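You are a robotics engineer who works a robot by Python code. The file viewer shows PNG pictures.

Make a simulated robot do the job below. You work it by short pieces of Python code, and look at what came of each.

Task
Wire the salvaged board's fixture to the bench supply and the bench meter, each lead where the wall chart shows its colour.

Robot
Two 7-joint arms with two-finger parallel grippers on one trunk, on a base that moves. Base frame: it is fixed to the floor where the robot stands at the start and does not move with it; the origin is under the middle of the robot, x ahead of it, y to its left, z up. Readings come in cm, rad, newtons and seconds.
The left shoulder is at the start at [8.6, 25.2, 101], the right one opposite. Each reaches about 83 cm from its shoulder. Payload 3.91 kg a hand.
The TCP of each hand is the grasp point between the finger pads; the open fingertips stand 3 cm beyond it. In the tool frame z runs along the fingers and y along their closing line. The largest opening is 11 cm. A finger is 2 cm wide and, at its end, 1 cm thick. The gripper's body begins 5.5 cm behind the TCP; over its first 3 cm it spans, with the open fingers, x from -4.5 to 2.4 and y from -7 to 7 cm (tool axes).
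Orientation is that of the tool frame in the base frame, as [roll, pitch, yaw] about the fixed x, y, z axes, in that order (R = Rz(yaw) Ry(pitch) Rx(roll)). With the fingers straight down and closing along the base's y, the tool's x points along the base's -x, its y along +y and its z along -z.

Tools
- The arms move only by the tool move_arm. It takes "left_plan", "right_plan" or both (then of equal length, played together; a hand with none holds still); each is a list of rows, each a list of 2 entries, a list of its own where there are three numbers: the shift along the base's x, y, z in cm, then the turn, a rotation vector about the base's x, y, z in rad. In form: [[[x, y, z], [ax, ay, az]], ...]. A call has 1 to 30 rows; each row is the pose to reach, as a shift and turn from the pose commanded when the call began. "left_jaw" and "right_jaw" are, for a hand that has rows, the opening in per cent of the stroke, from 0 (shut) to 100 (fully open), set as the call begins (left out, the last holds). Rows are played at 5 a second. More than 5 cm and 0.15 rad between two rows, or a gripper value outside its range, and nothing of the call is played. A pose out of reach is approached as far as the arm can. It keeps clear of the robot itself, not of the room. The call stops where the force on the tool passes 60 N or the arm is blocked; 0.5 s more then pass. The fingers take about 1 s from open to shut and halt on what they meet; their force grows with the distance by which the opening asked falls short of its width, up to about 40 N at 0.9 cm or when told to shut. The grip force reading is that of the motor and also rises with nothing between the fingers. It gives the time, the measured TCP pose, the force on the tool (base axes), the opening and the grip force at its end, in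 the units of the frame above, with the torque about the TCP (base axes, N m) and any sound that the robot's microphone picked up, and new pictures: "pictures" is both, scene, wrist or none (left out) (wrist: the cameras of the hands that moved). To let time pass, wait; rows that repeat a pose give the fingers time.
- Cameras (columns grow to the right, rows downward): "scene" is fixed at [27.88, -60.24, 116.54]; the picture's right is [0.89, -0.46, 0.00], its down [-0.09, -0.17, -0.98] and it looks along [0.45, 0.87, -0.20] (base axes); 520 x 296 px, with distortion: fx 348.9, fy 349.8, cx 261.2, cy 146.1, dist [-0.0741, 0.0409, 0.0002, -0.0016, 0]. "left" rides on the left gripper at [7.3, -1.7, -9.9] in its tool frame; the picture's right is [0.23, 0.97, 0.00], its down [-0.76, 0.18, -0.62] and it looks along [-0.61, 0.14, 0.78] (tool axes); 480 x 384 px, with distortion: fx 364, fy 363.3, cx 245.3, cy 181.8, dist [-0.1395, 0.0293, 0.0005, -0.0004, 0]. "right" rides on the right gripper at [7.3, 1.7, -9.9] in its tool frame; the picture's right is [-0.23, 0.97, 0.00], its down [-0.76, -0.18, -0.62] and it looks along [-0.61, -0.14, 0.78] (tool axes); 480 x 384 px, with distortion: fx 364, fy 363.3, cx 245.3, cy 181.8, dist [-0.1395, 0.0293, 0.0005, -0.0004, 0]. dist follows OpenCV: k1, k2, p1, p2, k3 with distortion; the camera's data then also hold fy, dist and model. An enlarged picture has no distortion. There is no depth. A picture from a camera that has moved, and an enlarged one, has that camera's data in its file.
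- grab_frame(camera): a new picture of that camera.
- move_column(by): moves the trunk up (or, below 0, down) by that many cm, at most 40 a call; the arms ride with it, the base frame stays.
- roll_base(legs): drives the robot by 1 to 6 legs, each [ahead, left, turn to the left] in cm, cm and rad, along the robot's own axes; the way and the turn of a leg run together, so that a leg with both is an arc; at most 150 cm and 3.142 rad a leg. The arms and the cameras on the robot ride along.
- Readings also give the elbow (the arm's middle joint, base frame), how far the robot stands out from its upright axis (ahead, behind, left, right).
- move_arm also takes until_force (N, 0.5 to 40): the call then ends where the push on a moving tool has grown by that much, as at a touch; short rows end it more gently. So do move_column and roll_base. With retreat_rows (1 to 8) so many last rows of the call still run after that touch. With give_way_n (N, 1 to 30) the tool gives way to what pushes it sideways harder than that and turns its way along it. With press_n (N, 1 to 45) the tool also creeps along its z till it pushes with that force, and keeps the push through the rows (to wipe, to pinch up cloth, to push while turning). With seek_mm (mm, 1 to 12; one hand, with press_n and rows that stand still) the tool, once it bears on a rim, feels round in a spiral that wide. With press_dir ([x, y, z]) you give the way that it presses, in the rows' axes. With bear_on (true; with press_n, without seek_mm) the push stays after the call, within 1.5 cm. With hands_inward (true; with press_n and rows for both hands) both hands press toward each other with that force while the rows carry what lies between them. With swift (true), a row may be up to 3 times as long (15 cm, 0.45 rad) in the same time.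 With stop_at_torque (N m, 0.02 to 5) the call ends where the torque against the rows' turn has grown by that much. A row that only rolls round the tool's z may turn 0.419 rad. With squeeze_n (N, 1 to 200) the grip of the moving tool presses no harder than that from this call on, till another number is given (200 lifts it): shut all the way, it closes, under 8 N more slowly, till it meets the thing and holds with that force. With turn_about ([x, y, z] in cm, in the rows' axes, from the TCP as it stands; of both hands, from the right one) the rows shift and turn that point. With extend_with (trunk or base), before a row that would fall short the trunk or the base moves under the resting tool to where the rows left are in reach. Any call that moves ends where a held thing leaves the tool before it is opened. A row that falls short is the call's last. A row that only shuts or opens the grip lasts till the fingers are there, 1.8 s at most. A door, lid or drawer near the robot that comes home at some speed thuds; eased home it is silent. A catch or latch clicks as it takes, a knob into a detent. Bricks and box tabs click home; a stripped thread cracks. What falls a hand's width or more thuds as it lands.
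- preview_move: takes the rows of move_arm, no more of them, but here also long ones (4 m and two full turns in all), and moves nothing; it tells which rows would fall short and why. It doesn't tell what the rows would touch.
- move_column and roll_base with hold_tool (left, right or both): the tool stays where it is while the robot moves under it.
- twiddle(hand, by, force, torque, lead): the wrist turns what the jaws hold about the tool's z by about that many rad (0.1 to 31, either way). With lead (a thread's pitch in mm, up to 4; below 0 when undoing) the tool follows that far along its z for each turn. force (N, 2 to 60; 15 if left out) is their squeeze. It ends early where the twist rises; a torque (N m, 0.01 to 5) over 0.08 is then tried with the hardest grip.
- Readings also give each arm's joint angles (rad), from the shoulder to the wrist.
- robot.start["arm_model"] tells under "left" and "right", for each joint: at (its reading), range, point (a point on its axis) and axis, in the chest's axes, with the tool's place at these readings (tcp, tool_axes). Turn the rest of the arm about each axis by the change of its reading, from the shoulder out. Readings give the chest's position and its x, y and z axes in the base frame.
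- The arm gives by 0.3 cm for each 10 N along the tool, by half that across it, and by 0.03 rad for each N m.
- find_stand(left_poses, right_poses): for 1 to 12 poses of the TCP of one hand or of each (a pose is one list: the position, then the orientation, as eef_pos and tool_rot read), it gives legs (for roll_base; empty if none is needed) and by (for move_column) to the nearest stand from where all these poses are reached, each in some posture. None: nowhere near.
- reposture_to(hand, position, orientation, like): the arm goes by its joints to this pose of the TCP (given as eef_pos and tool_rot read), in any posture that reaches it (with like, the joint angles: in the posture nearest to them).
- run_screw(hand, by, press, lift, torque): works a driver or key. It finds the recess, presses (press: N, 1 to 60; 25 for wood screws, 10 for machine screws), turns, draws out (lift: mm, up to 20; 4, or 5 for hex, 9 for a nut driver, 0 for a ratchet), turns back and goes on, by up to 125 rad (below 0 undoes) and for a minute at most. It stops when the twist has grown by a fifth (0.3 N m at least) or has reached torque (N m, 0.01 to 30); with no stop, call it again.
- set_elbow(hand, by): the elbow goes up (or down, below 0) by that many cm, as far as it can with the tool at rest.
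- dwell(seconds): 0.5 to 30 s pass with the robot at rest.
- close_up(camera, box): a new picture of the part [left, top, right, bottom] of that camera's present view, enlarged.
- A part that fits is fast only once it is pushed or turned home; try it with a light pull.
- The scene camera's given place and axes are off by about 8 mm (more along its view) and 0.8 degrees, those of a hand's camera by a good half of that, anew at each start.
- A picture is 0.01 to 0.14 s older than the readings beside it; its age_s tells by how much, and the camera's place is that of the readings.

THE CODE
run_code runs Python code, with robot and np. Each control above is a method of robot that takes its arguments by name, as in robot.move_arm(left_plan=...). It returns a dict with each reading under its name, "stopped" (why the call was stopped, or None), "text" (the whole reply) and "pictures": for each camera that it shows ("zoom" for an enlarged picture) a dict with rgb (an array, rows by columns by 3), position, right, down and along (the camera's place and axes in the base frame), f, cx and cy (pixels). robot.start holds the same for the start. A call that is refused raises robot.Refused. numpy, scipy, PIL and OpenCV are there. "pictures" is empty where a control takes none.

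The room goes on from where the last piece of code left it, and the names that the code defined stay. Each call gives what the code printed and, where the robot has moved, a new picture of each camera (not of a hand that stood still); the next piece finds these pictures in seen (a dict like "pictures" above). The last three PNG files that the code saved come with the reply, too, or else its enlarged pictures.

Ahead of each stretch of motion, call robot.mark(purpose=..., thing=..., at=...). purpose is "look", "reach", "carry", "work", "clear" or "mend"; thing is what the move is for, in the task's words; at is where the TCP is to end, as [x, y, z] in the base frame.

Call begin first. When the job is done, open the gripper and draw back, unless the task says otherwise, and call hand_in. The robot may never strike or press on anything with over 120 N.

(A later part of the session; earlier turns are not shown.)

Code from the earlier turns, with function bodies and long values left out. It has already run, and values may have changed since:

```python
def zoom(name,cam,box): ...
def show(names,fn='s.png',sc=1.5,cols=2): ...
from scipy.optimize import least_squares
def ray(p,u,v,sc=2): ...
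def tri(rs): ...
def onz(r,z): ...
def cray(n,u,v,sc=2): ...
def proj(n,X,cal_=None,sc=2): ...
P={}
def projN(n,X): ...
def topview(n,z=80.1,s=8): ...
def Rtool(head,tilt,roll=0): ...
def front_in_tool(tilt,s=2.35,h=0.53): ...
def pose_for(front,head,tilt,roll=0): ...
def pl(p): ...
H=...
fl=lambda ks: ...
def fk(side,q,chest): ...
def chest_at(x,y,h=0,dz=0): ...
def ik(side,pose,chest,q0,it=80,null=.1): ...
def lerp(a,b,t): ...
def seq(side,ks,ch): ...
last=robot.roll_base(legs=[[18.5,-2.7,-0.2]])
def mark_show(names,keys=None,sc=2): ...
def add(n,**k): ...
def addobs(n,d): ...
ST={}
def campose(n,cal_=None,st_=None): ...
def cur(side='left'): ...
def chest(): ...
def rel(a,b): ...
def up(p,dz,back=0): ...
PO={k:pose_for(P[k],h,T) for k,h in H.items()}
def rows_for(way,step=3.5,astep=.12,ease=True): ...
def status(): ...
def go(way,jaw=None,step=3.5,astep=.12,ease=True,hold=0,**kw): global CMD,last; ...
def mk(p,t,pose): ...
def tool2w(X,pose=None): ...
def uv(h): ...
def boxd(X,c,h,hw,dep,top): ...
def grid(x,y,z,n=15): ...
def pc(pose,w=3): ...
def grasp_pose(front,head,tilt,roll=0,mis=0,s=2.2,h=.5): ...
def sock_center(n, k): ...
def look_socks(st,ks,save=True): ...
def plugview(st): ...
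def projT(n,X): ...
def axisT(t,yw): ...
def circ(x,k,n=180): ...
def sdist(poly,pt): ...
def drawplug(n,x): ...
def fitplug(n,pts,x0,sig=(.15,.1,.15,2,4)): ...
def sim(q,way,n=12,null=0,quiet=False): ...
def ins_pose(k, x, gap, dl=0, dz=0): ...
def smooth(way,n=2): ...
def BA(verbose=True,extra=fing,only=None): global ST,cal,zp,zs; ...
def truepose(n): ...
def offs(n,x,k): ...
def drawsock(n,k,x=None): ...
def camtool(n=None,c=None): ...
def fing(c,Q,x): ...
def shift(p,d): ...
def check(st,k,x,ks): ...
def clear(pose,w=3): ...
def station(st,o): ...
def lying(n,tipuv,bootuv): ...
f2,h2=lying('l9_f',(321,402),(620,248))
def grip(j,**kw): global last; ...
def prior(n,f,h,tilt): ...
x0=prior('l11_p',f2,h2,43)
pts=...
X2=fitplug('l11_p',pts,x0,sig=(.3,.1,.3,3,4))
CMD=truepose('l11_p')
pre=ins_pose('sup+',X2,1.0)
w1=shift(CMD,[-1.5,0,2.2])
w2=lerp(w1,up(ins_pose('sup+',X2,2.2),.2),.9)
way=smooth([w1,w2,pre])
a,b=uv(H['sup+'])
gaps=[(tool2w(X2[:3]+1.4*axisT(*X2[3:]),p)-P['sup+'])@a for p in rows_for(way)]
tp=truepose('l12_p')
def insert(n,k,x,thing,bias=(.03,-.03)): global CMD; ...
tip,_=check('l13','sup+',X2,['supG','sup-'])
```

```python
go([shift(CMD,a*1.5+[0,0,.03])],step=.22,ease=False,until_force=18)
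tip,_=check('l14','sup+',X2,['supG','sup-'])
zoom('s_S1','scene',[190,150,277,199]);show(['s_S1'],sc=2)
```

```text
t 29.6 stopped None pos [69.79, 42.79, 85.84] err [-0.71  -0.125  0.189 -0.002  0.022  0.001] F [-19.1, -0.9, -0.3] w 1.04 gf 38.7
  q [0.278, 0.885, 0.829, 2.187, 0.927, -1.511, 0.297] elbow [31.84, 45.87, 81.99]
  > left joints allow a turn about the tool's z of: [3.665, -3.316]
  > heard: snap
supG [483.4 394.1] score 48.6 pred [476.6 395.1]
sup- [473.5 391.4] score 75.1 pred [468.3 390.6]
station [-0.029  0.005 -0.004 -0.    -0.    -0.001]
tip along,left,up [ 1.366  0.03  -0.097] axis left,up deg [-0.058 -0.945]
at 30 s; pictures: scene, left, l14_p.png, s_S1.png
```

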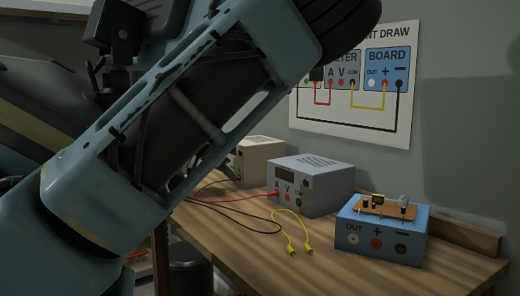

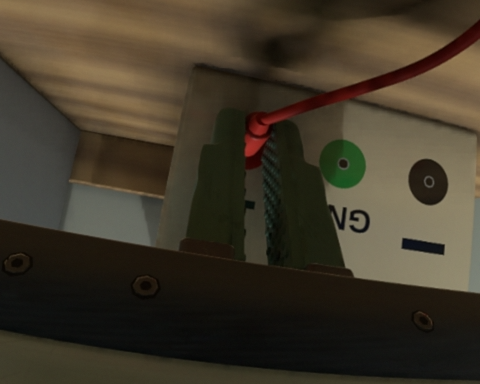

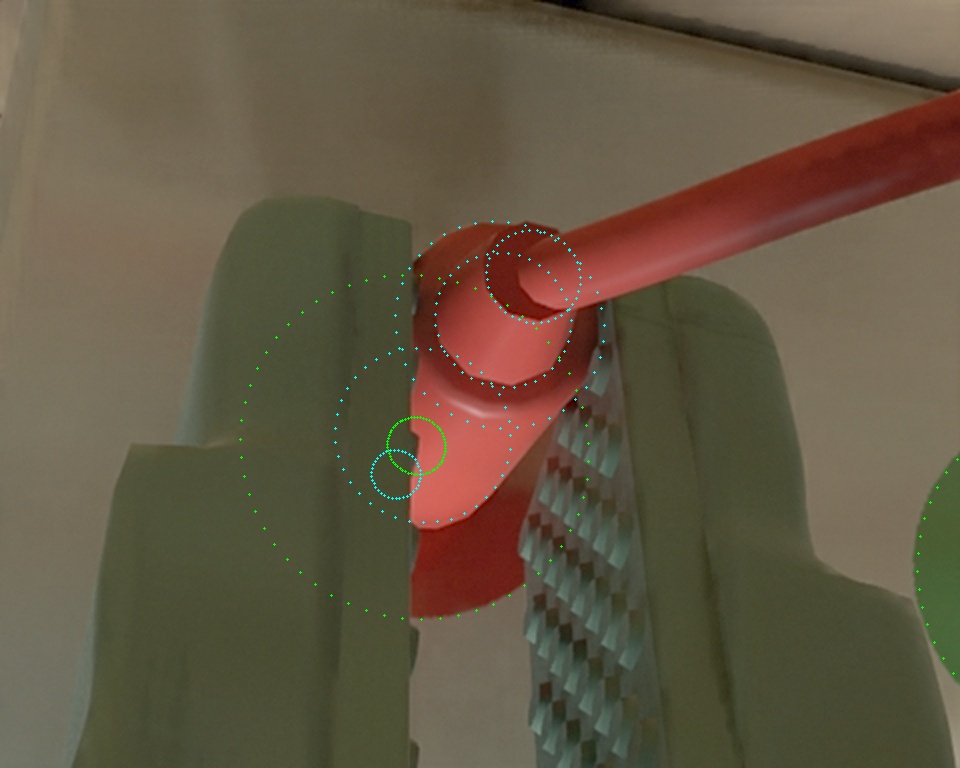

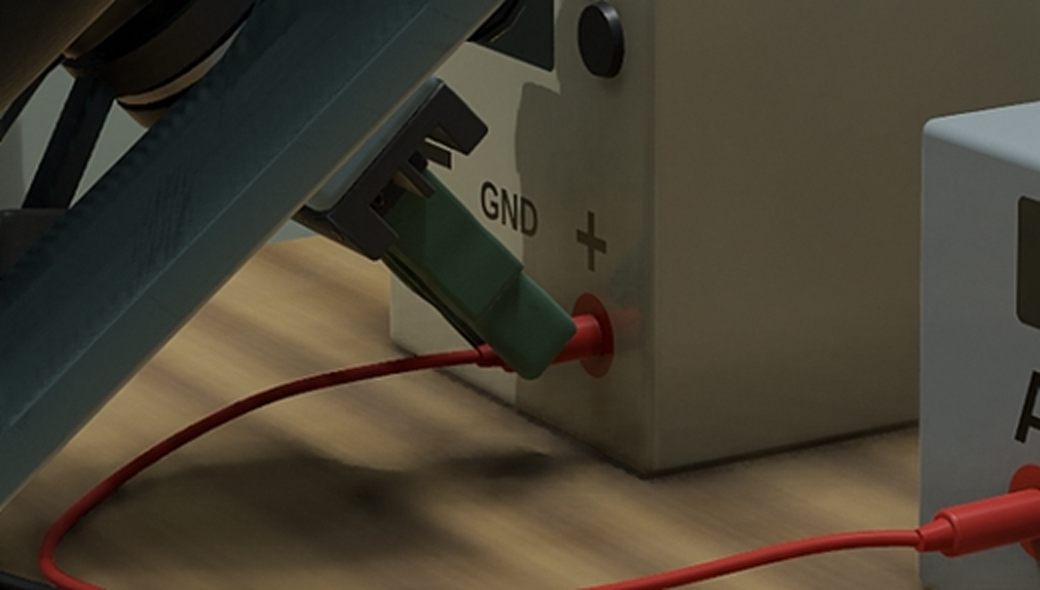

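```python
go([shift(CMD,-a*1.0)],step=.35,ease=False)
tip,_=check('l15','sup+',X2,['supG','sup-'])
zoom('s_y2','scene',[255,220,342,269]);mark_show(['s_y2'],['y1tip','y2tip','y1f','y2f'])
G=grasp_pose(P['y2f'],-106.5,33,0,0,s=2.2,h=.55);print(pc(G,2.8))
hov=up(G,7,0)
for dz in(8,14):
    w1=shift(CMD,-a*.7+[0,0,3]);w2=shift(w1,[-2,-4,dz-3]);print('dz',dz)
    qa=sim(last['left_joint angles'],[w1,w2])
    qb=ik('left',hov,chest(),[2.2,.9,-1.55,1.89,1.9,-1.2,-.8],null=0)[0];print(qb)
    for t in np.linspace(0,1,9):
        p,R,pp,_=fk('left',qa+(qb-qa)*t,chest());print(p.round(1),'elb',pp[3].round(1),'wr',pp[5].round(1),pc((p,R)))
sim(qb,[G,up(G,6),PO['COM'],up(PO['y1f'],6),PO['y1f'],PO['brd+'],up(PO['brd+'],10,5),up(PO['k2f'],10),PO['k2f'],up(PO['k2f'],10),up(PO['brd-'],10,5),PO['brd-'],up(PO['k1f'],10),PO['k1f'],PO['sup-']])
```

```text
t 30.5 stopped None pos [69.66, 42.7, 85.63] err [ 0.154 -0.11  -0.021  0.003 -0.004  0.   ] F [5.8, 1.6, 0.7] w 1.01 gf 38.4
  q [0.265, 0.857, 0.848, 2.21, 0.913, -1.494, 0.286] elbow [31.33, 45.6, 81.6]
  > left joints allow a turn about the tool's z of: [3.665, -3.316]
supG [444.5 408. ] score 50.1 pred [471.6 396.4]
sup- [453.5 404. ] score 74.3 pred [479.4 391.9]
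station [ 0.103 -0.045 -0.022  0.001  0.002 -0.001]
tip along,left,up [ 1.333  0.014 -0.03 ] axis left,up deg [-0.092  0.552]
s_y2 y1tip 468.1 438.4
s_y2 y2tip 683.1 417.6
s_y2 y1f 447.5 401.5
s_y2 y2f 658.6 381.3
{'sup': 27.1, 'met': 3.81, 'brd': 1.62, 'fing': 2.84, 'knob': 5.16, 'body': 5.79, 'tips': 0.04}
dz 8
[ 0.29  0.91  0.91  2.23  0.98 -1.58  0.31] 0.0 0.28 elbow [32.5 46.5 82.6] low 81.4
[ 0.35  1.01  0.94  2.36  1.07 -1.73  0.49] 0.0 0.16 elbow [34.7 47.9 85.3] low 82.8
[ 2.253  0.821 -1.501  1.868  1.989 -1.201 -0.654]
[66.8 38.7 93.7] elb [34.7 47.9 85.3] wr [ 53.7  37.5 107.3] {'sup': 9.78, 'met': 13.06, 'brd': 38.49, 'fing': 4.37, 'knob': 11.24, 'body': 13.78, 'tips': 10.82}
[70.  31.6 91.6] elb [38.8 46.4 84. ] wr [ 57.8  35.4 105.6] {'sup': 4.74, 'met': 9.54, 'brd': 32.3, 'fing': 4.09, 'knob': 7.12, 'body': 12.14, 'tips': 8.53}
[71.9 23.8 90.9] elb [43.1 44.6 83.7] wr [ 61.7  31.8 104.7] {'sup': 8.42, 'met': 4.04, 'brd': 26.81, 'fing': 1.59, 'knob': 10.61, 'body': 11.26, 'tips': 7.75}
[72.5 16.1 91. ] elb [47.4 42.7 84.5] wr [ 65.1  27.2 104.5] {'sup': 13.01, 'met': 2.67, 'brd': 22.42, 'fing': 2.25, 'knob': 11.26, 'body': 11.08, 'tips': 7.95}
[71.9  9.3 91.5] elb [51.4 40.9 86.5] wr [ 67.6  22.1 104.9] {'sup': 15.99, 'met': 2.75, 'brd': 16.9, 'fing': 4.03, 'knob': 6.41, 'body': 11.38, 'tips': 8.5}
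[70.6  3.7 91.8] elb [54.9 39.1 89.4] wr [ 69.3  16.9 105.4] {'sup': 20.86, 'met': 3.44, 'brd': 12.49, 'fing': 6.57, 'knob': 5.13, 'body': 11.85, 'tips': 8.81}
[69.4 -0.2 91.5] elb [57.6 37.6 93.3] wr [ 70.3  12.4 105.7] {'sup': 24.55, 'met': 5.53, 'brd': 8.94, 'fing': 4.4, 'knob': 8.45, 'body': 12.24, 'tips': 8.59}
[68.8 -2.3 90.9] elb [59.3 36.4 97.8] wr [ 71.2   9.1 105.9] {'sup': 26.79, 'met': 7.26, 'brd': 6.63, 'fing': 3.76, 'knob': 7.91, 'body': 12.49, 'tips': 7.88}
[69.4 -2.5 90.1] elb [ 59.9  35.5 102.7] wr [ 72.3   7.4 106. ] {'sup': 27.11, 'met': 5.78, 'brd': 5.29, 'fing': 3.19, 'knob': 6.61, 'body': 12.79, 'tips': 7.04}
dz 14
[ 0.29  0.91  0.91  2.23  0.98 -1.58  0.31] 0.0 0.28 elbow [32.5 46.5 82.6] low 81.4
[ 0.43  1.18  0.98  2.29  1.21 -1.8   0.56] 0.0 0.21 elbow [37.2 49.7 90.2] low 83.0
[ 2.253  0.821 -1.501  1.868  1.989 -1.201 -0.654]
[66.8 38.7 99.7] elb [37.2 49.7 90.2] wr [ 53.7  37.5 113.3] {'sup': 13.37, 'met': 16.82, 'brd': 40.63, 'fing': 5.46, 'knob': 15.42, 'body': 19.78, 'tips': 16.82}
[69.6 33.2 96.6] elb [40.1 48.3 88.5] wr [ 57.6  36.4 111. ] {'sup': 8.07, 'met': 13.19, 'brd': 35.25, 'fing': 5.05, 'knob': 10.3, 'body': 17.52, 'tips': 13.61}
[71.6 26.5 94.8] elb [43.6 46.6 87.6] wr [ 61.5  33.7 109.2] {'sup': 6.91, 'met': 8.35, 'brd': 30.14, 'fing': 1.69, 'knob': 9.7, 'body': 15.74, 'tips': 11.62}
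[72.5 19.4 93.8] elb [47.2 44.7 87.7] wr [ 65.   29.6 108. ] {'sup': 11.31, 'met': 4.32, 'brd': 25.62, 'fing': 1.77, 'knob': 14.55, 'body': 14.55, 'tips': 10.68}
[72.4 12.5 93.5] elb [50.9 42.7 88.8] wr [ 67.8  24.7 107.3] {'sup': 15.28, 'met': 3.32, 'brd': 20.22, 'fing': 3.2, 'knob': 9.91, 'body': 13.9, 'tips': 10.36}
[71.4  6.5 93.2] elb [54.2 40.6 91. ] wr [ 69.7  19.3 107.1] {'sup': 18.86, 'met': 3.36, 'brd': 14.9, 'fing': 5.44, 'knob': 5.82, 'body': 13.6, 'tips': 10.12}
[70.2  1.7 92.6] elb [57.  38.7 94.2] wr [ 70.8  14.2 106.9] {'sup': 22.72, 'met': 4.45, 'brd': 10.52, 'fing': 5.84, 'knob': 7.35, 'body': 13.37, 'tips': 9.54}
[69.3 -1.4 91.5] elb [58.9 36.9 98.1] wr [ 71.6  10.  106.5] {'sup': 25.9, 'met': 7.02, 'brd': 7.41, 'fing': 3.87, 'knob': 7.98, 'body': 13.07, 'tips': 8.45}
[69.4 -2.5 90.1] elb [ 59.9  35.5 102.7] wr [ 72.3   7.4 106. ] {'sup': 27.11, 'met': 5.78, 'brd': 5.29, 'fing': 3.19, 'knob': 6.61, 'body': 12.79, 'tips': 7.04}
[ 2.14  0.83 -1.57  1.88  1.89 -1.09 -0.7 ] 0.0 0.63 elbow [59.8 35.7 99.7] low 99.7
[ 2.24  0.82 -1.51  1.87  1.97 -1.18 -0.66] 0.0 0.64 elbow [ 59.9  35.6 102.3] low 99.9
[ 2.34  1.06 -1.71  2.17  1.07 -1.46  1.49] 0.0 0.34 elbow [ 55.   41.8 103.3] low 102.5
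[ 2.3   0.89 -1.58  2.02  1.97 -1.14 -0.59] 0.0 0.49 elbow [ 58.6  37.5 103.4] low 103.3
[ 2.2   0.89 -1.64  2.03  1.86 -1.04 -0.62] 0.0 0.49 elbow [ 58.7  37.5 100.9] low 100.9
[ 2.31  0.02 -1.7   1.32  1.23 -1.74  2.05] 0.0 0.26 elbow [ 63.2   9.6 104.4] low 101.6
[ 2.46 -0.07 -1.58  1.29  1.35 -1.9   2.05] 0.0 0.1 elbow [ 61.3   7.2 109.7] low 104.9
[ 2.56  1.9  -1.55  2.07  1.09 -2.01  1.99] 0.327 0.0 elbow [30.6 51.8 97.6] low 97.3
[ 2.12  1.96 -1.58  2.1   1.11 -1.84  2.2 ] 0.0 0.17 elbow [ 28.   51.8 101.4] low 99.0
[ 2.02  1.95 -1.19  2.06  1.24 -2.01  2.08] 0.066 0.0 elbow [ 28.5  51.8 103.3] low 101.4
[ 2.5  -0.23 -1.7   0.97  1.41 -1.79  1.9 ] 0.0 0.17 elbow [ 58.7   2.2 110.4] low 101.0
[ 2.34 -0.16 -1.81  1.    1.32 -1.63  1.93] 0.0 0.24 elbow [ 61.    4.2 105.2] low 105.2
[ 2.33  2.01 -1.36  2.2   1.21 -2.01  2.07] 0.274 0.0 elbow [26.5 51.6 99.1] low 97.6
[ 2.03  2.06 -1.54  2.23  1.13 -1.81  2.25] 0.0 0.2 elbow [ 24.6  51.2 102.9] low 101.4
[ 2.06  1.92 -1.46  1.82  1.48 -1.01  0.24] 0.0 0.64 elbow [ 29.1  51.9 102.3] low 102.3
at 30 s; pictures: scene, right, l15_p.png, s_y2.png
```

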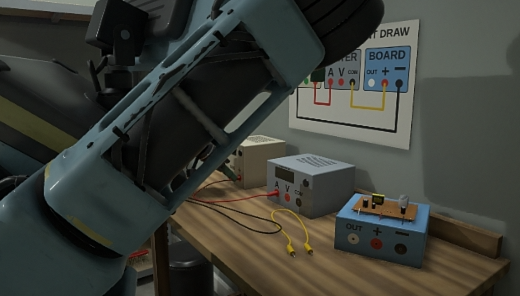

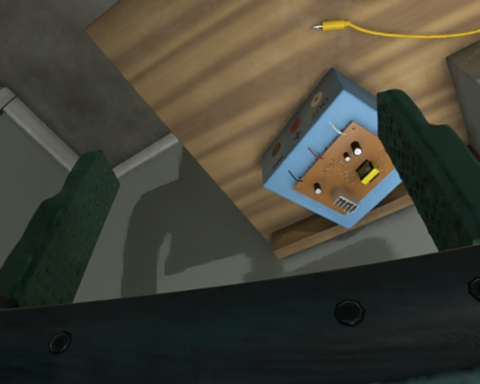

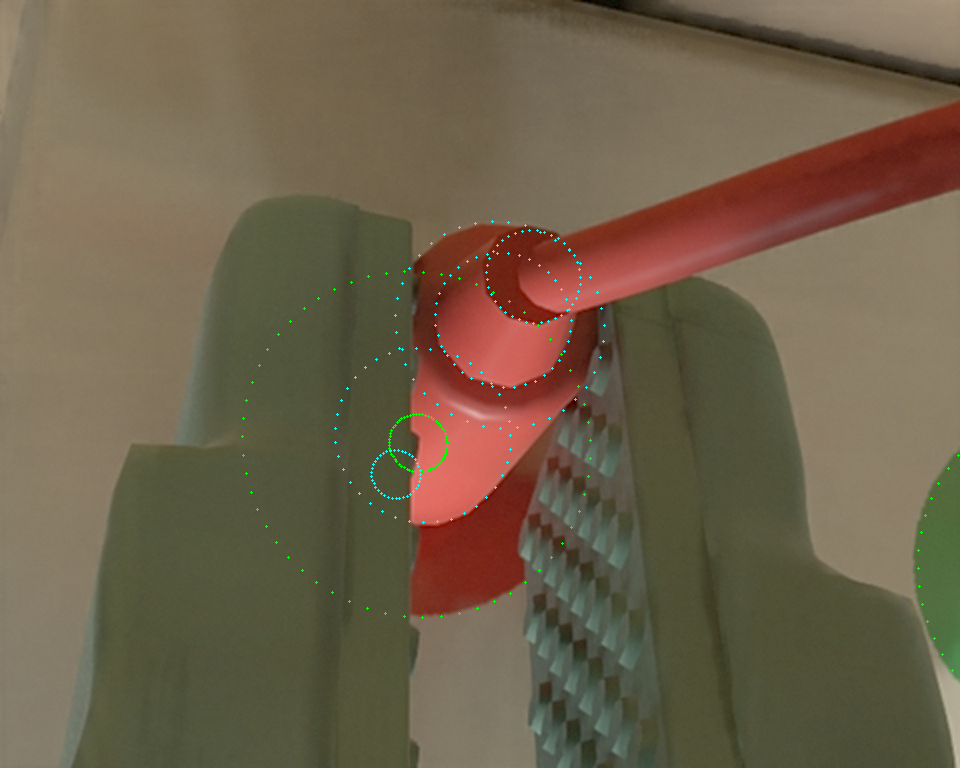

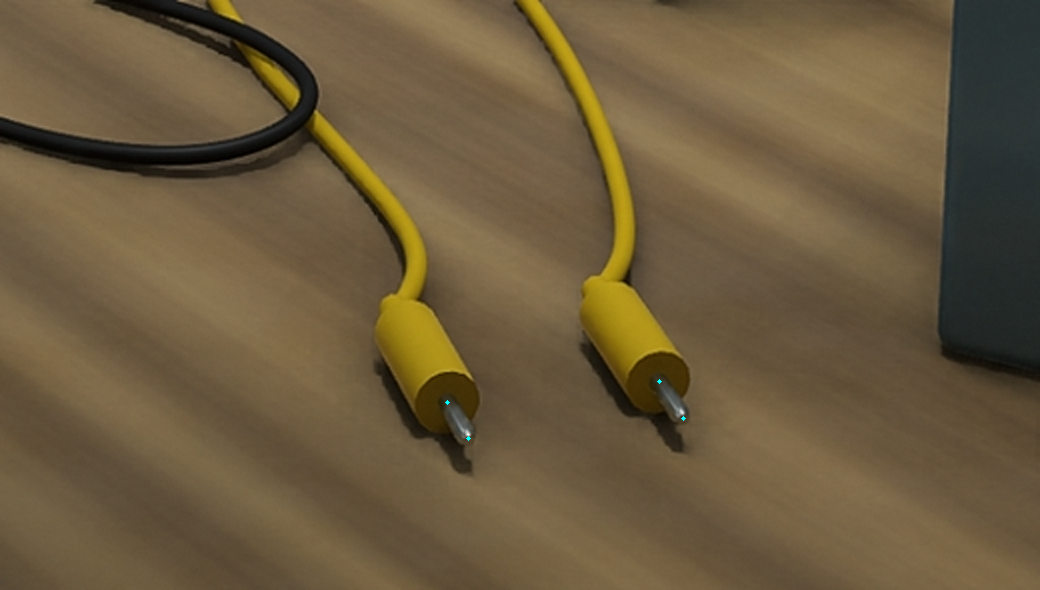

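```python
def table_d(X):
    X=np.atleast_2d(X);e=(42.3+(64.8-X[:,1])*.137)-X[:,0];return np.hypot(np.maximum(e,0),np.maximum(X[:,2]-80,0)).min()
def armclear(pp): return round(float(table_d(pp[3])),1),round(float(table_d(np.linspace(pp[3],pp[5],10))),1)
print('now',armclear(fk('left',last['left_joint angles'],chest())[2]))
w1=shift(CMD,-a*.7+[0,0,3]);w2=(w1[0]+[-3,-1,6.5],Rtool(0,36))
qa=sim(last['left_joint angles'],[w1,w2])
mid=(np.array([64.,33,98]),Rtool(-20,33))
qb=ik('left',mid,chest(),[2.2,1.35,-1.55,2.3,1.4,-1.3,.7],null=0)[0];print(qb)
for t in np.linspace(0,1,9):
    p,R,pp,_=fk('left',qa+(qb-qa)*t,chest());print(p.round(1),'elb',pp[3].round(1),armclear(pp),pc((p,R)))
hov=up(G,2.5);w4=shift(up(G,9),[-2,2,0])
sim(qb,[w4,hov,G])
for t in np.linspace(0,1,7): print(pc(lerp(mid,w4,t)))
```

```text
now (13.5, 9.0)
[ 0.29  0.91  0.91  2.23  0.98 -1.58  0.31] 0.0 0.28 elbow [32.5 46.5 82.6] low 81.4
[ 0.34  1.09  1.03  2.2   1.26 -1.83  0.34] 0.0 0.17 elbow [35.2 49.  87.7] low 83.0
[ 2.442  1.848 -1.289  2.286  1.695 -1.464  0.316]
[65.8 41.7 95.2] elb [35.2 49.  87.7] (12.0, 12.0) {'sup': 10.06, 'met': 15.64, 'brd': 41.94, 'fing': 5.06, 'knob': 12.31, 'body': 17.16, 'tips': 12.16}
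[68.8 35.7 97.5] elb [39.5 49.1 90. ] (11.2, 11.2) {'sup': 9.57, 'met': 14.34, 'brd': 37.2, 'fing': 3.24, 'knob': 11.75, 'body': 18.9, 'tips': 14.45}
[69.9 31.1 99.7] elb [42.2 49.2 93.4] (13.6, 13.6) {'sup': 10.54, 'met': 14.88, 'brd': 34.5, 'fing': 6.89, 'knob': 13.19, 'body': 20.74, 'tips': 16.47}
[ 70.   28.4 101.2] elb [43.1 49.5 97. ] (17.0, 17.0) {'sup': 12.48, 'met': 15.7, 'brd': 33.35, 'fing': 7.73, 'knob': 15.6, 'body': 22.29, 'tips': 17.83}
[ 69.4  27.5 102. ] elb [ 42.4  50.  100.2] (20.3, 20.3) {'sup': 13.97, 'met': 16.67, 'brd': 33.33, 'fing': 8.68, 'knob': 17.14, 'body': 23.29, 'tips': 18.5}
[ 68.4  28.3 102.1] elb [ 40.4  50.6 102.4] (22.8, 22.8) {'sup': 14.47, 'met': 17.46, 'brd': 34.19, 'fing': 9.47, 'knob': 17.51, 'body': 23.44, 'tips': 18.54}
[ 67.   30.  101.5] elb [ 37.5  51.3 103.3] (24.2, 24.2) {'sup': 14.3, 'met': 17.8, 'brd': 35.63, 'fing': 9.82, 'knob': 17.0, 'body': 23.12, 'tips': 17.97}
[ 65.5  31.9 100.1] elb [ 34.3  51.8 102.5] (24.5, 24.5) {'sup': 13.63, 'met': 17.8, 'brd': 37.24, 'fing': 8.99, 'knob': 16.06, 'body': 22.28, 'tips': 16.76}
[64. 33. 98.] elb [ 31.4  52.  100. ] (23.7, 23.7) {'sup': 12.18, 'met': 17.63, 'brd': 38.47, 'fing': 8.74, 'knob': 14.5, 'body': 20.71, 'tips': 14.97}
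[ 2.26  0.89 -1.45  1.95  2.01 -1.24 -0.62] 0.0 0.56 elbow [ 58.6  37.5 103. ] low 100.3
[ 2.16  0.83 -1.51  1.88  1.91 -1.14 -0.68] 0.0 0.63 elbow [ 59.9  35.7 100.3] low 100.3
[ 2.12  0.83 -1.54  1.88  1.88 -1.11 -0.69] 0.0 0.63 elbow [59.8 35.7 99.2] low 99.2
{'sup': 12.18, 'met': 17.63, 'brd': 38.47, 'fing': 8.74, 'knob': 14.5, 'body': 20.71, 'tips': 14.97}
{'sup': 11.98, 'met': 14.03, 'brd': 34.84, 'fing': 8.89, 'knob': 14.37, 'body': 19.72, 'tips': 13.98}
{'sup': 13.54, 'met': 11.68, 'brd': 31.29, 'fing': 8.93, 'knob': 16.3, 'body': 18.74, 'tips': 12.99}
{'sup': 17.34, 'met': 9.95, 'brd': 26.5, 'fing': 9.3, 'knob': 15.72, 'body': 17.75, 'tips': 12.01}
{'sup': 18.7, 'met': 8.37, 'brd': 20.47, 'fing': 9.68, 'knob': 11.6, 'body': 16.76, 'tips': 11.02}
{'sup': 21.06, 'met': 7.09, 'brd': 14.46, 'fing': 9.83, 'knob': 8.86, 'body': 15.78, 'tips': 10.03}
{'sup': 25.63, 'met': 7.93, 'brd': 8.7, 'fing': 6.13, 'knob': 9.22, 'body': 14.79, 'tips': 9.04}
at 30 s; pictures: none, as the robot has not moved
```

```python
w2=(w1[0]+[-3.5,-1,8],Rtool(0,36));qa=sim(last['left_joint angles'],[w1,w2])
mid=(np.array([66.,22,99]),Rtool(-45,33))
qb=ik('left',mid,chest(),[2.3,1.3,-1.55,2.2,1.7,-1.3,.2],null=0)[0];print(qb);ok=True
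for t in np.linspace(0,1,9):
    p,R,pp,_=fk('left',qa+(qb-qa)*t,chest());print(p.round(1),'elb',pp[3].round(1),armclear(pp),min(pc((p,R)).values()));ok&=min(armclear(pp))>9.5 and min(pc((p,R)).values())>2.5
assert ok
mk('clear','red lead',w2);grip(26);go(smooth([w1,w2]))
mk('reach','yellow lead',hov)
pm=[float(x) for x in pl(mid)]
last=robot.reposture_to(hand='left',position=pm[:3],orientation=pm[3:],like=[float(x) for x in qb]);CMD=mid;status()
assert last['left_joint angles'][0]>1.5 and not last['stopped']
go(smooth([w4,hov]))
zoom('l16_f','left',[135,0,375,192]);mark_show(['l16_f'],['y2tip','y2b','y1tip','y1b'])
```

```text
[ 0.29  0.91  0.91  2.23  0.98 -1.58  0.31] 0.0 0.28 elbow [32.5 46.5 82.6] low 81.4
[ 0.36  1.11  1.06  2.2   1.29 -1.87  0.35] 0.0 0.14 elbow [35.6 49.3 88.5] low 83.0
[ 2.502  1.571 -1.37   2.263  1.822 -1.393  0.164]
[65.3 41.7 96.7] elb [35.6 49.3 88.5] (12.2, 12.2) 5.56
[68.2 35.4 97.9] elb [39.7 48.9 89.8] (10.9, 10.9) 3.92
[69.6 30.  99.3] elb [42.7 48.6 92. ] (12.1, 12.1) 6.6
[ 69.8  25.8 100.4] elb [44.6 48.5 94.7] (14.7, 14.7) 6.88
[ 69.4  23.1 100.9] elb [45.3 48.7 97.5] (17.5, 17.5) 7.75
[ 68.7  21.8 101. ] elb [44.9 49.  99.9] (19.9, 19.9) 8.37
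[ 67.8  21.4 100.6] elb [ 43.7  49.5 101.7] (21.7, 21.7) 8.76
[66.9 21.7 99.9] elb [ 42.1  50.1 102.5] (22.6, 22.6) 8.92
[66. 22. 99.] elb [ 40.3  50.7 102.3] (22.6, 22.6) 9.11
t 32.2 stopped None pos [69.63, 42.65, 85.62] err [ 0.124 -0.16  -0.031 -0.001  0.007  0.   ] F [-0.1, 0.1, -0.9] w 2.82 gf 0.0
  q [0.269, 0.866, 0.841, 2.203, 0.92, -1.501, 0.291] elbow [31.98, 45.61, 81.66]
  > left_mean force: [0.31, -0.21, -0.35]
  > left joints allow a turn about the tool's z of: [3.665, -3.316]
t 33.6 stopped None pos [65.07, 41.66, 96.79] err [-0.24  -0.077  0.139  0.001  0.002 -0.001] F [0.4, -0.7, -0.1] w 2.82 gf 0.0
  q [0.246, 1.136, 1.134, 2.203, 1.323, -1.817, 0.368] elbow [34.18, 49.72, 89.7]
  > left joints allow a turn about the tool's z of: [3.316, -2.618]
t 38.7 stopped None pos [66.03, 22.04, 98.91] err [ 0.03   0.04  -0.09   0.003  0.001  0.001] F [0.4, 0.7, 0.0] w 2.82 gf 0.3
  q [2.159, 1.573, -1.038, 2.262, 1.817, -1.389, 0.161] elbow [40.12, 50.5, 102.57]
t 41.6 stopped None pos [69.49, -2.52, 85.61] err [ 0.112 -0.033  0.032  0.002 -0.001  0.002] F [-0.4, 0.6, -0.7] w 2.82 gf 0.2
  q [1.941, 0.796, -1.239, 1.874, 1.785, -1.297, -0.634] elbow [59.73, 34.87, 96.13]
  > left joints allow a turn about the tool's z of: [2.269, -3.665]
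l16_f y2tip 442.4 455.5
l16_f y2b 541.8 207.8
l16_f y1tip 144.7 391.7
l16_f y1b 140.3 112.2
at 42 s; pictures: scene, left, l16_f.png
```

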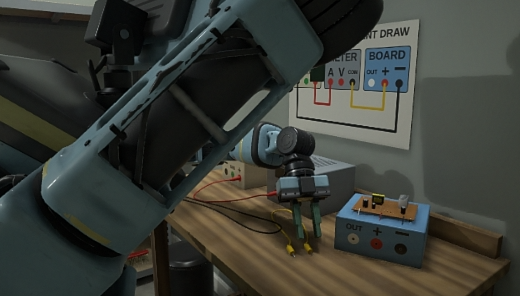

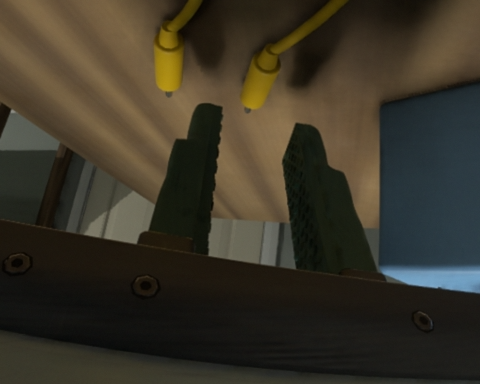

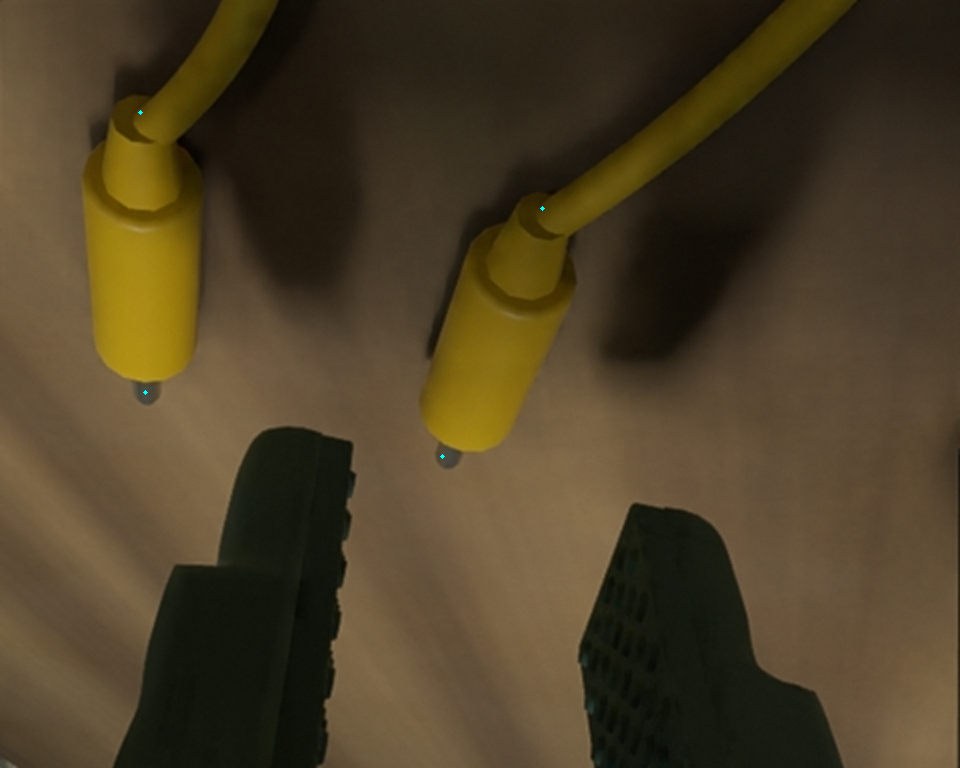

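```python
f3,h3=lying('l16_f',(447,461),(544,215));CMD=truepose('l16_f')
G=grasp_pose(f3,h3,33,0,0,s=2.2,h=.55);print(pc(G,2.8))
mk('reach','yellow lead',G)
go([up(G,-.08)],step=.5,ease=False,until_force=2.5)
assert abs(cur()[0][2]-G[0][2])<.35
grip(0);plugview('l17');print(pc(truepose('l17_p')))
```

```text
len 5.04 head -106.2 front [68.566 -5.473 80.573]
{'sup': 27.21, 'met': 3.87, 'brd': 1.55, 'fing': 2.76, 'knob': 5.2, 'body': 5.8, 'tips': 0.05}
t 43.5 stopped stopped in row 6 (left hand): the force on the tool changed by as much as was asked; the commanded pose now lies on the row's line, as far along as the tool got pos [69.29, -2.48, 83.07] err [-0.111  0.117  0.066  0.001 -0.003 -0.003] F [-0.2, 0.8, -0.5] w 2.82 gf 0.1
  q [1.89, 0.801, -1.253, 1.883, 1.745, -1.262, -0.649] elbow [59.12, 35.21, 94.54]
  > left joints allow a turn about the tool's z of: [2.269, -3.665]
  > stopped in row 6 (left hand): the force on the tool changed by as much as was asked; the commanded pose now lies on the row's line, as far along as the tool got
t 44.1 stopped None pos [69.17, -2.53, 82.99] err [-0.12 -0.05 -0.08  0.    0.    0.  ] F [-0.2, 0.0, -0.3] w 1.04 gf 39.9
  q [1.89, 0.799, -1.253, 1.885, 1.744, -1.26, -0.648] elbow [59.33, 35.05, 94.61]
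  > left_mean force: [-0.1, 0.14, -0.03]
  > left joints allow a turn about the tool's z of: [2.269, -3.665]
{'sup': 27.32, 'met': 4.01, 'brd': 1.53, 'fing': 2.74, 'knob': 5.28, 'body': 5.77, 'tips': 0.03}
at 44 s; pictures: scene, left, l17_p.png
```

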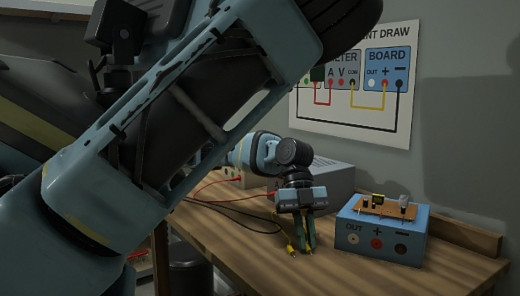

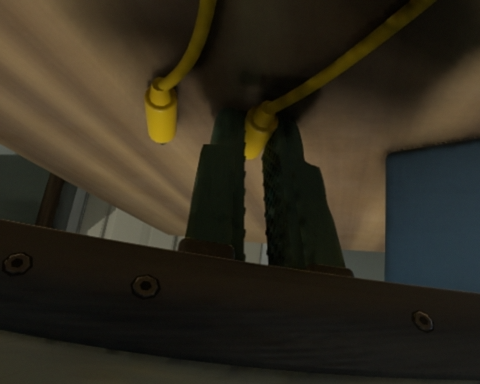

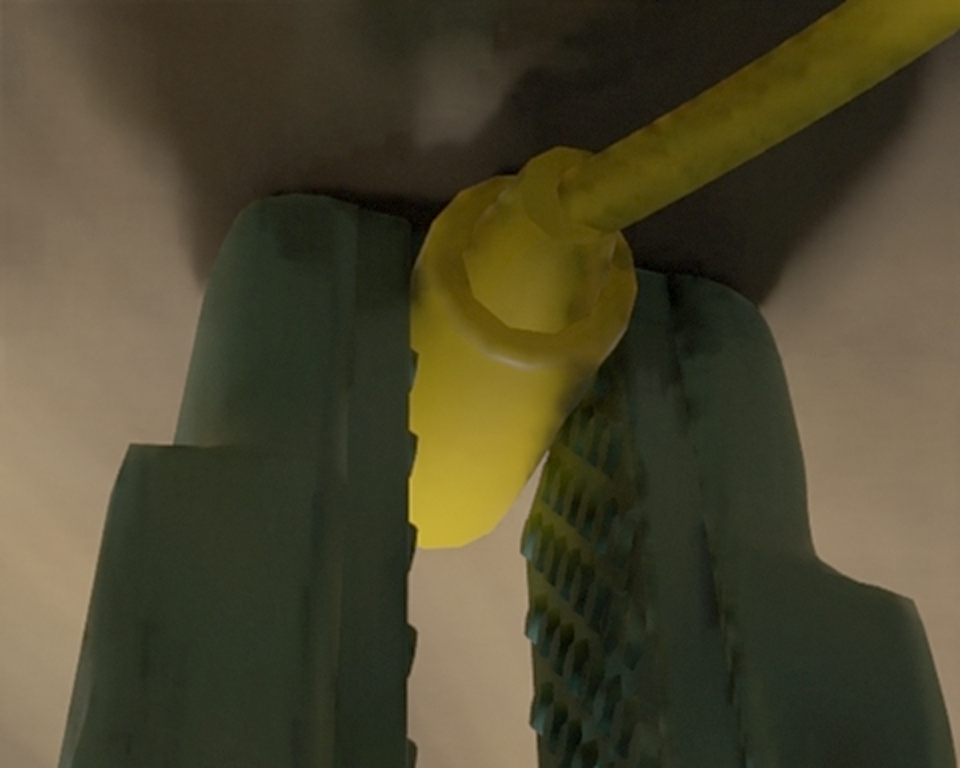

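```python
x0=prior('l17_p',f3,h3,33);print(x0)
pts={'end':[(558,146),(532,160),(520,185),(527,215),(553,236),(590,152)],'base':[(464,255),(474,298),(508,326),(556,332),(594,310),(613,262)],'body':[(497,176),(460,192),(432,223),(637,285),(629,249),(420,547),(458,547),(492,531),(555,438),(622,333)]}
X3=fitplug('l17_p',pts,x0,sig=(.2,.1,.2,2,3));CMD=truepose('l17_p');print(tool2w(X3[:3],CMD)[2]-zp, 's,h',Rtool(0,X3[3])@(X3[:3]-[1,0,3]))
pre=ins_pose('COM',X3,1.0)
w1=shift(CMD,[-.8,0,5]);w2=(np.array([64.,5,89]),Rtool(-50,33));w3=up(ins_pose('COM',X3,8),1.5)
way=smooth([w1,w2,w3,pre])
sim(last['left_joint angles'],[w1,w2,w3,pre])
cl=[clear(p,1.1) for p in rows_for(way,astep=.135)];print({k:round(min(c[k] for c in cl),1) for k in cl[0]})
assert min(min(c.values()) for c in cl)>1
print(robot.preview_move(left_plan=[rel(CMD,p) for p in rows_for(way,astep=.135)])['text'])
mk('carry','yellow lead',pre);go(way,astep=.135)
tip,o18=check('l18','COM',X3,['V'])
def scenecheck(n,box,st,x,k):
    zoom(n,'scene',box);show([n],sc=2);tp=truepose(st+'_p')
    print('scene tip pred',proj(n,tool2w(x[:3]+1.4*axisT(*x[3:]),tp)),'boot',proj(n,tool2w(x[:3]-3.62*axisT(*x[3:]),tp)),'sock',proj(n,P[k]))
scenecheck('s_C1',[250,175,337,224],'l18',X3,'COM')
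```

```text
[-1.047  0.     3.651 33.     0.   ]
plug [-0.954 -0.007  3.518 34.715  0.571] tip [-2.104  0.007  4.315] res [ 0.5 -0.1 -0.7  0.9  0.2 -1.  -0.5 -0.9 -1.2 -0.9 -0.7  0.4 -0.2  0.  -0.2 -0.8 -4.   0.3  0.6  0.5  0.3  0.7 -0.6 -0.2  0.6  1.3  0.8]
0.06017479611301724 s,h [ 1.901 -0.007  0.687]
[ 1.97  0.8  -1.21  1.91  1.81 -1.33 -0.58] 0.0 0.61 elbow [59.8 34.9 96.8] low 94.8
[ 2.02  1.11 -1.23  2.46  1.31 -1.3   0.69] 0.0 0.05 elbow [53.6 43.  99.1] low 97.0
[ 2.    1.07 -1.29  2.51  1.   -1.79  1.65] 0.0 0.0 elbow [54.5 42.1 98.5] low 98.5
[ 1.98  1.07 -1.32  2.28  0.93 -1.64  1.47] 0.0 0.23 elbow [54.4 42.1 97.9] low 97.9
{'sup': np.float64(20.3), 'met': np.float64(4.9), 'brd': np.float64(2.8), 'fing': np.float64(2.6), 'knob': np.float64(5.5), 'body': np.float64(7.5), 'tips': np.float64(1.7)}
left hand would fall short: row 12, 13, 14 (row 12: joint 4 at its end (1 is at the shoulder); short by 0.6 cm and 0.07 rad; another posture of the arm reaches the last pose; with extend_with the robot looks for a place from which the rows are in reach)
t 47.2 stopped None pos [65.11, 8.06, 88.29] err [-8.223 -5.88   2.491  0.006  0.026 -0.627] F [-0.7, 1.0, -0.2] w 1.04 gf 40.4
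  q [2.0, 1.121, -1.234, 2.508, 1.154, -1.454, 1.07] elbow [53.5, 43.48, 99.07]
  > left hand out of reach, approached as far as the arm can: row 12 (row 12: joint 4 at its end (1 is at the shoulder); short by 0.6 cm and 0.07 rad)
  > left joints allow a turn about the tool's z of: [4.189, -1.92]
V [1147.6  461.6] score 0.0 pred [1071.3  385.3]
station [-0.212 -0.325  0.159  0.006 -0.006 -0.004]
tip along,left,up [-10.81   -7.63    1.961] axis left,up deg [-33.89   -1.785]
scene tip pred [421.092 451.645] boot [168.66  441.872] sock [574.094 324.604]
at 47 s; pictures: scene, left, l17_p.png, l18_p.png, s_C1.png
```

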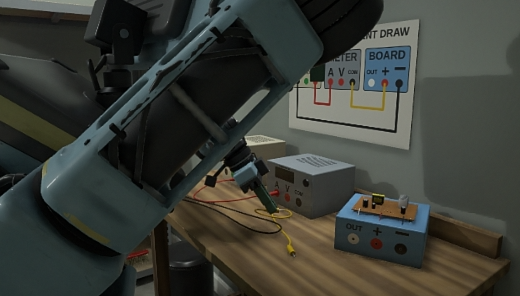

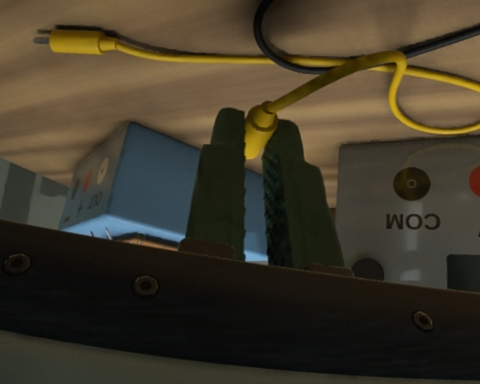

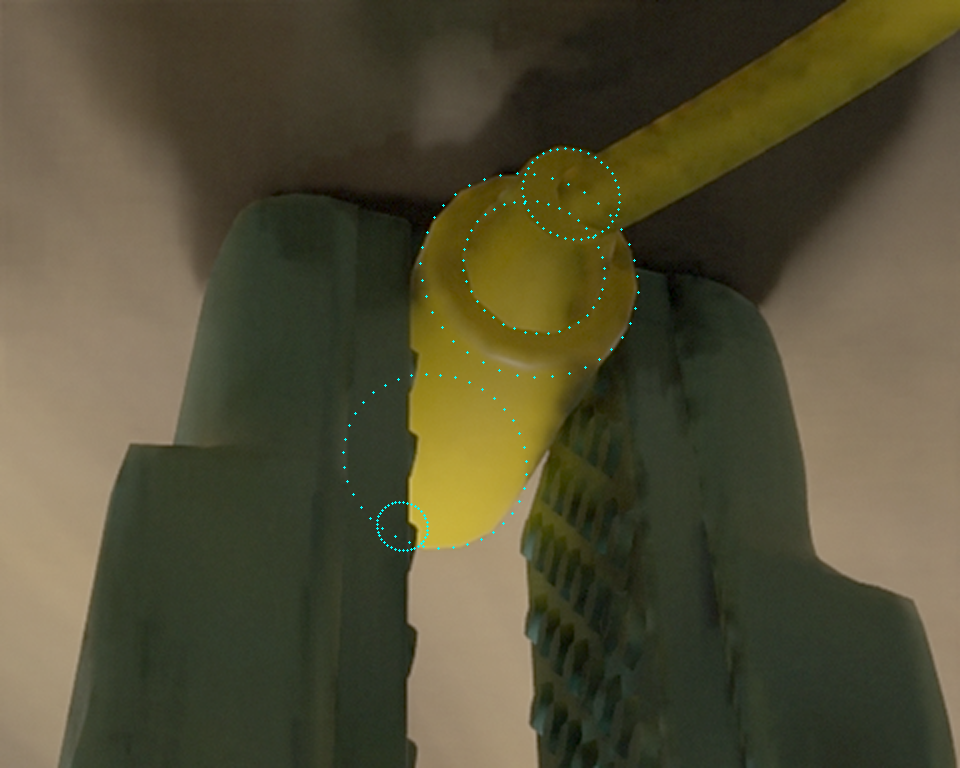

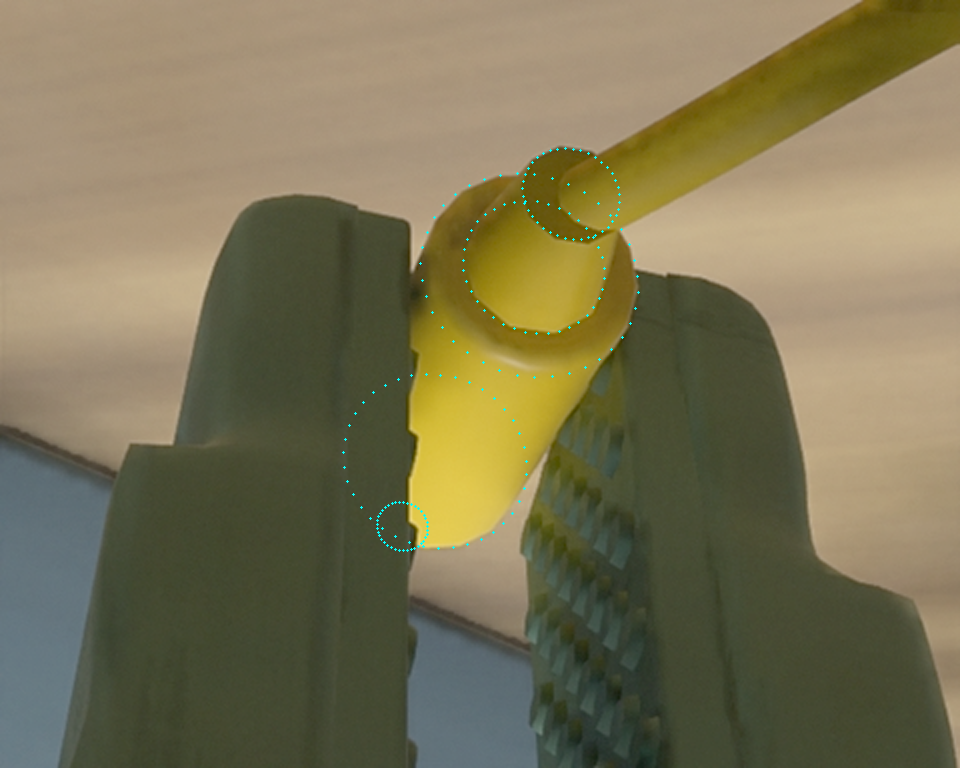

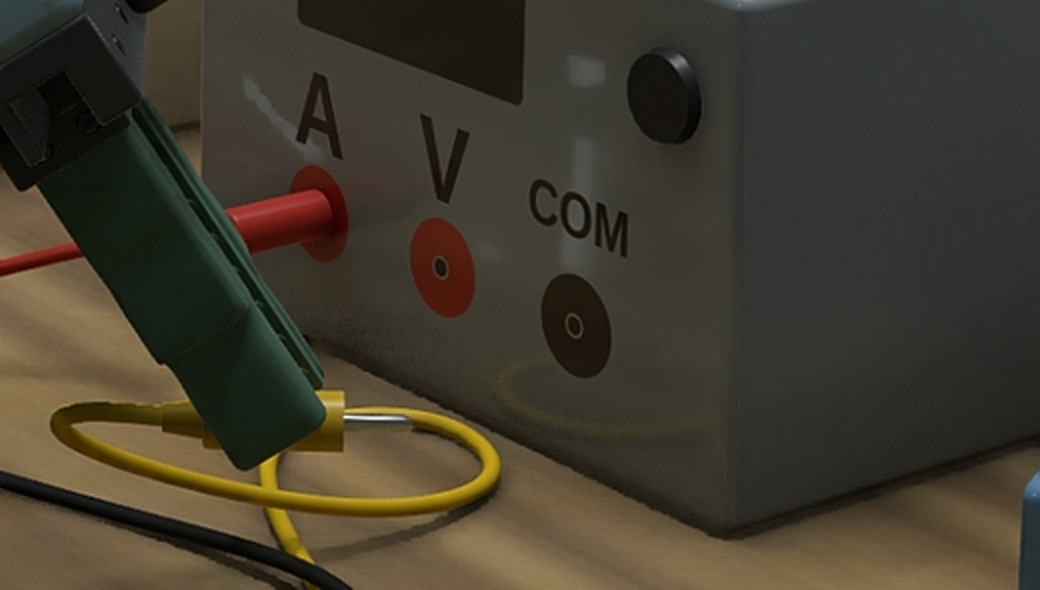

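```python
ST.pop('l18');o18=look_socks('l18',['COM','OUT'],save=False);station('l18',o18)
tp=truepose('l18_p')
print('scene tip pred',proj('s_C1',tool2w(X3[:3]+1.4*axisT(*X3[3:]),tp)),'front',proj('s_C1',tool2w(X3[:3],tp)),'boot',proj('s_C1',tool2w(X3[:3]-3.62*axisT(*X3[3:]),tp)))
def fitplug(n,pts,x0,sig=(.2,.1,.2,2,3),scene=None):
    def f(x):
        r=list((x-x0)/sig)
        for k,L in pts.items():
            poly=projT(n,np.vstack([circ(x,'rear'),circ(x,'front')]) if k=='body' else circ(x,k))
            r+=[sdist(poly,p)/3 for p in L]
        for sn,tp,s,uvp in scene or []: r+=list((proj(sn,tool2w(x[:3]+s*axisT(*x[3:]),tp))-uvp)/1.5)
        return r
    s=least_squares(lambda y:f(x0+(y-1)*np.array(sig)),np.ones(5),diff_step=.02,loss='soft_l1');x=x0+(s.x-1)*np.array(sig)
    print('plug',x,'tip',x[:3]+1.4*axisT(*x[3:]),'res',s.fun.round(1));return x
pts['body'].remove((432,223))
X3=fitplug('l17_p',pts,x0,scene=[('s_C1',tp,1.4,(412,421)),('s_C1',tp,0,(344,420.5)),('s_C1',tp,-3.62,(163,417))])
CMD=tp;pre=ins_pose('COM',X3,1.0);w3=up(ins_pose('COM',X3,2.8),1.8);way=smooth([w3,pre])
def okprev(way,**kw):
    t=robot.preview_move(left_plan=[rel(CMD,p) for p in rows_for(way,**kw)])['text'];print(t);assert t.startswith('every row')
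okprev(way)
mk('carry','yellow lead',pre);go(way)
tip,o19=check('l19','COM',X3,['V'])
scenecheck('s_C2',[250,175,337,224],'l19',X3,'COM')
```

```text
COM [450.8 389.4] score 42.1 pred [469.5 387.4]
OUT [495.1 391.3] score 15.2 pred [495.6 391.8]
station [ 0.05  -0.005 -0.137 -0.     0.001 -0.001]
scene tip pred [409.609 423.15 ] front [339.453 420.857] boot [158.088 414.927]
plug [-1.007  0.001  3.571 34.228  0.545] tip [-2.164  0.014  4.358] res [ 0.2  0.  -0.4  0.6  0.2 -0.8 -0.2 -0.5 -1.  -0.9 -0.8  0.5 -0.1 -0.  -0.4 -1.  -3.8 -0.1  0.3 -0.2  0.   0.2  0.4  0.8  1.   0.2  0.9  1.5 -0.6  0.7 -0.8
 -0. ]
every row is in reach
t 49.1 stopped None pos [73.17, 14.1, 86.13] err [-0.11   0.176  0.294  0.002 -0.003  0.002] F [0.0, -0.6, 0.6] w 1.06 gf 40.2
  q [1.976, 1.072, -1.3, 2.286, 0.949, -1.655, 1.464] elbow [54.56, 42.27, 97.74]
  > left joints allow a turn about the tool's z of: [4.712, -1.745]
V [466.2 364.7] score 34.0 pred [476.1 389.9]
station [ 0.04   0.105 -0.008 -0.002  0.001  0.   ]
tip along,left,up [-0.984  0.12   0.178] axis left,up deg [0.111 0.146]
scene tip pred [538.234 324.381] boot [366.083 370.789] sock [574.094 324.604]
at 49 s; pictures: scene, left, l19_p.png, s_C2.png
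```

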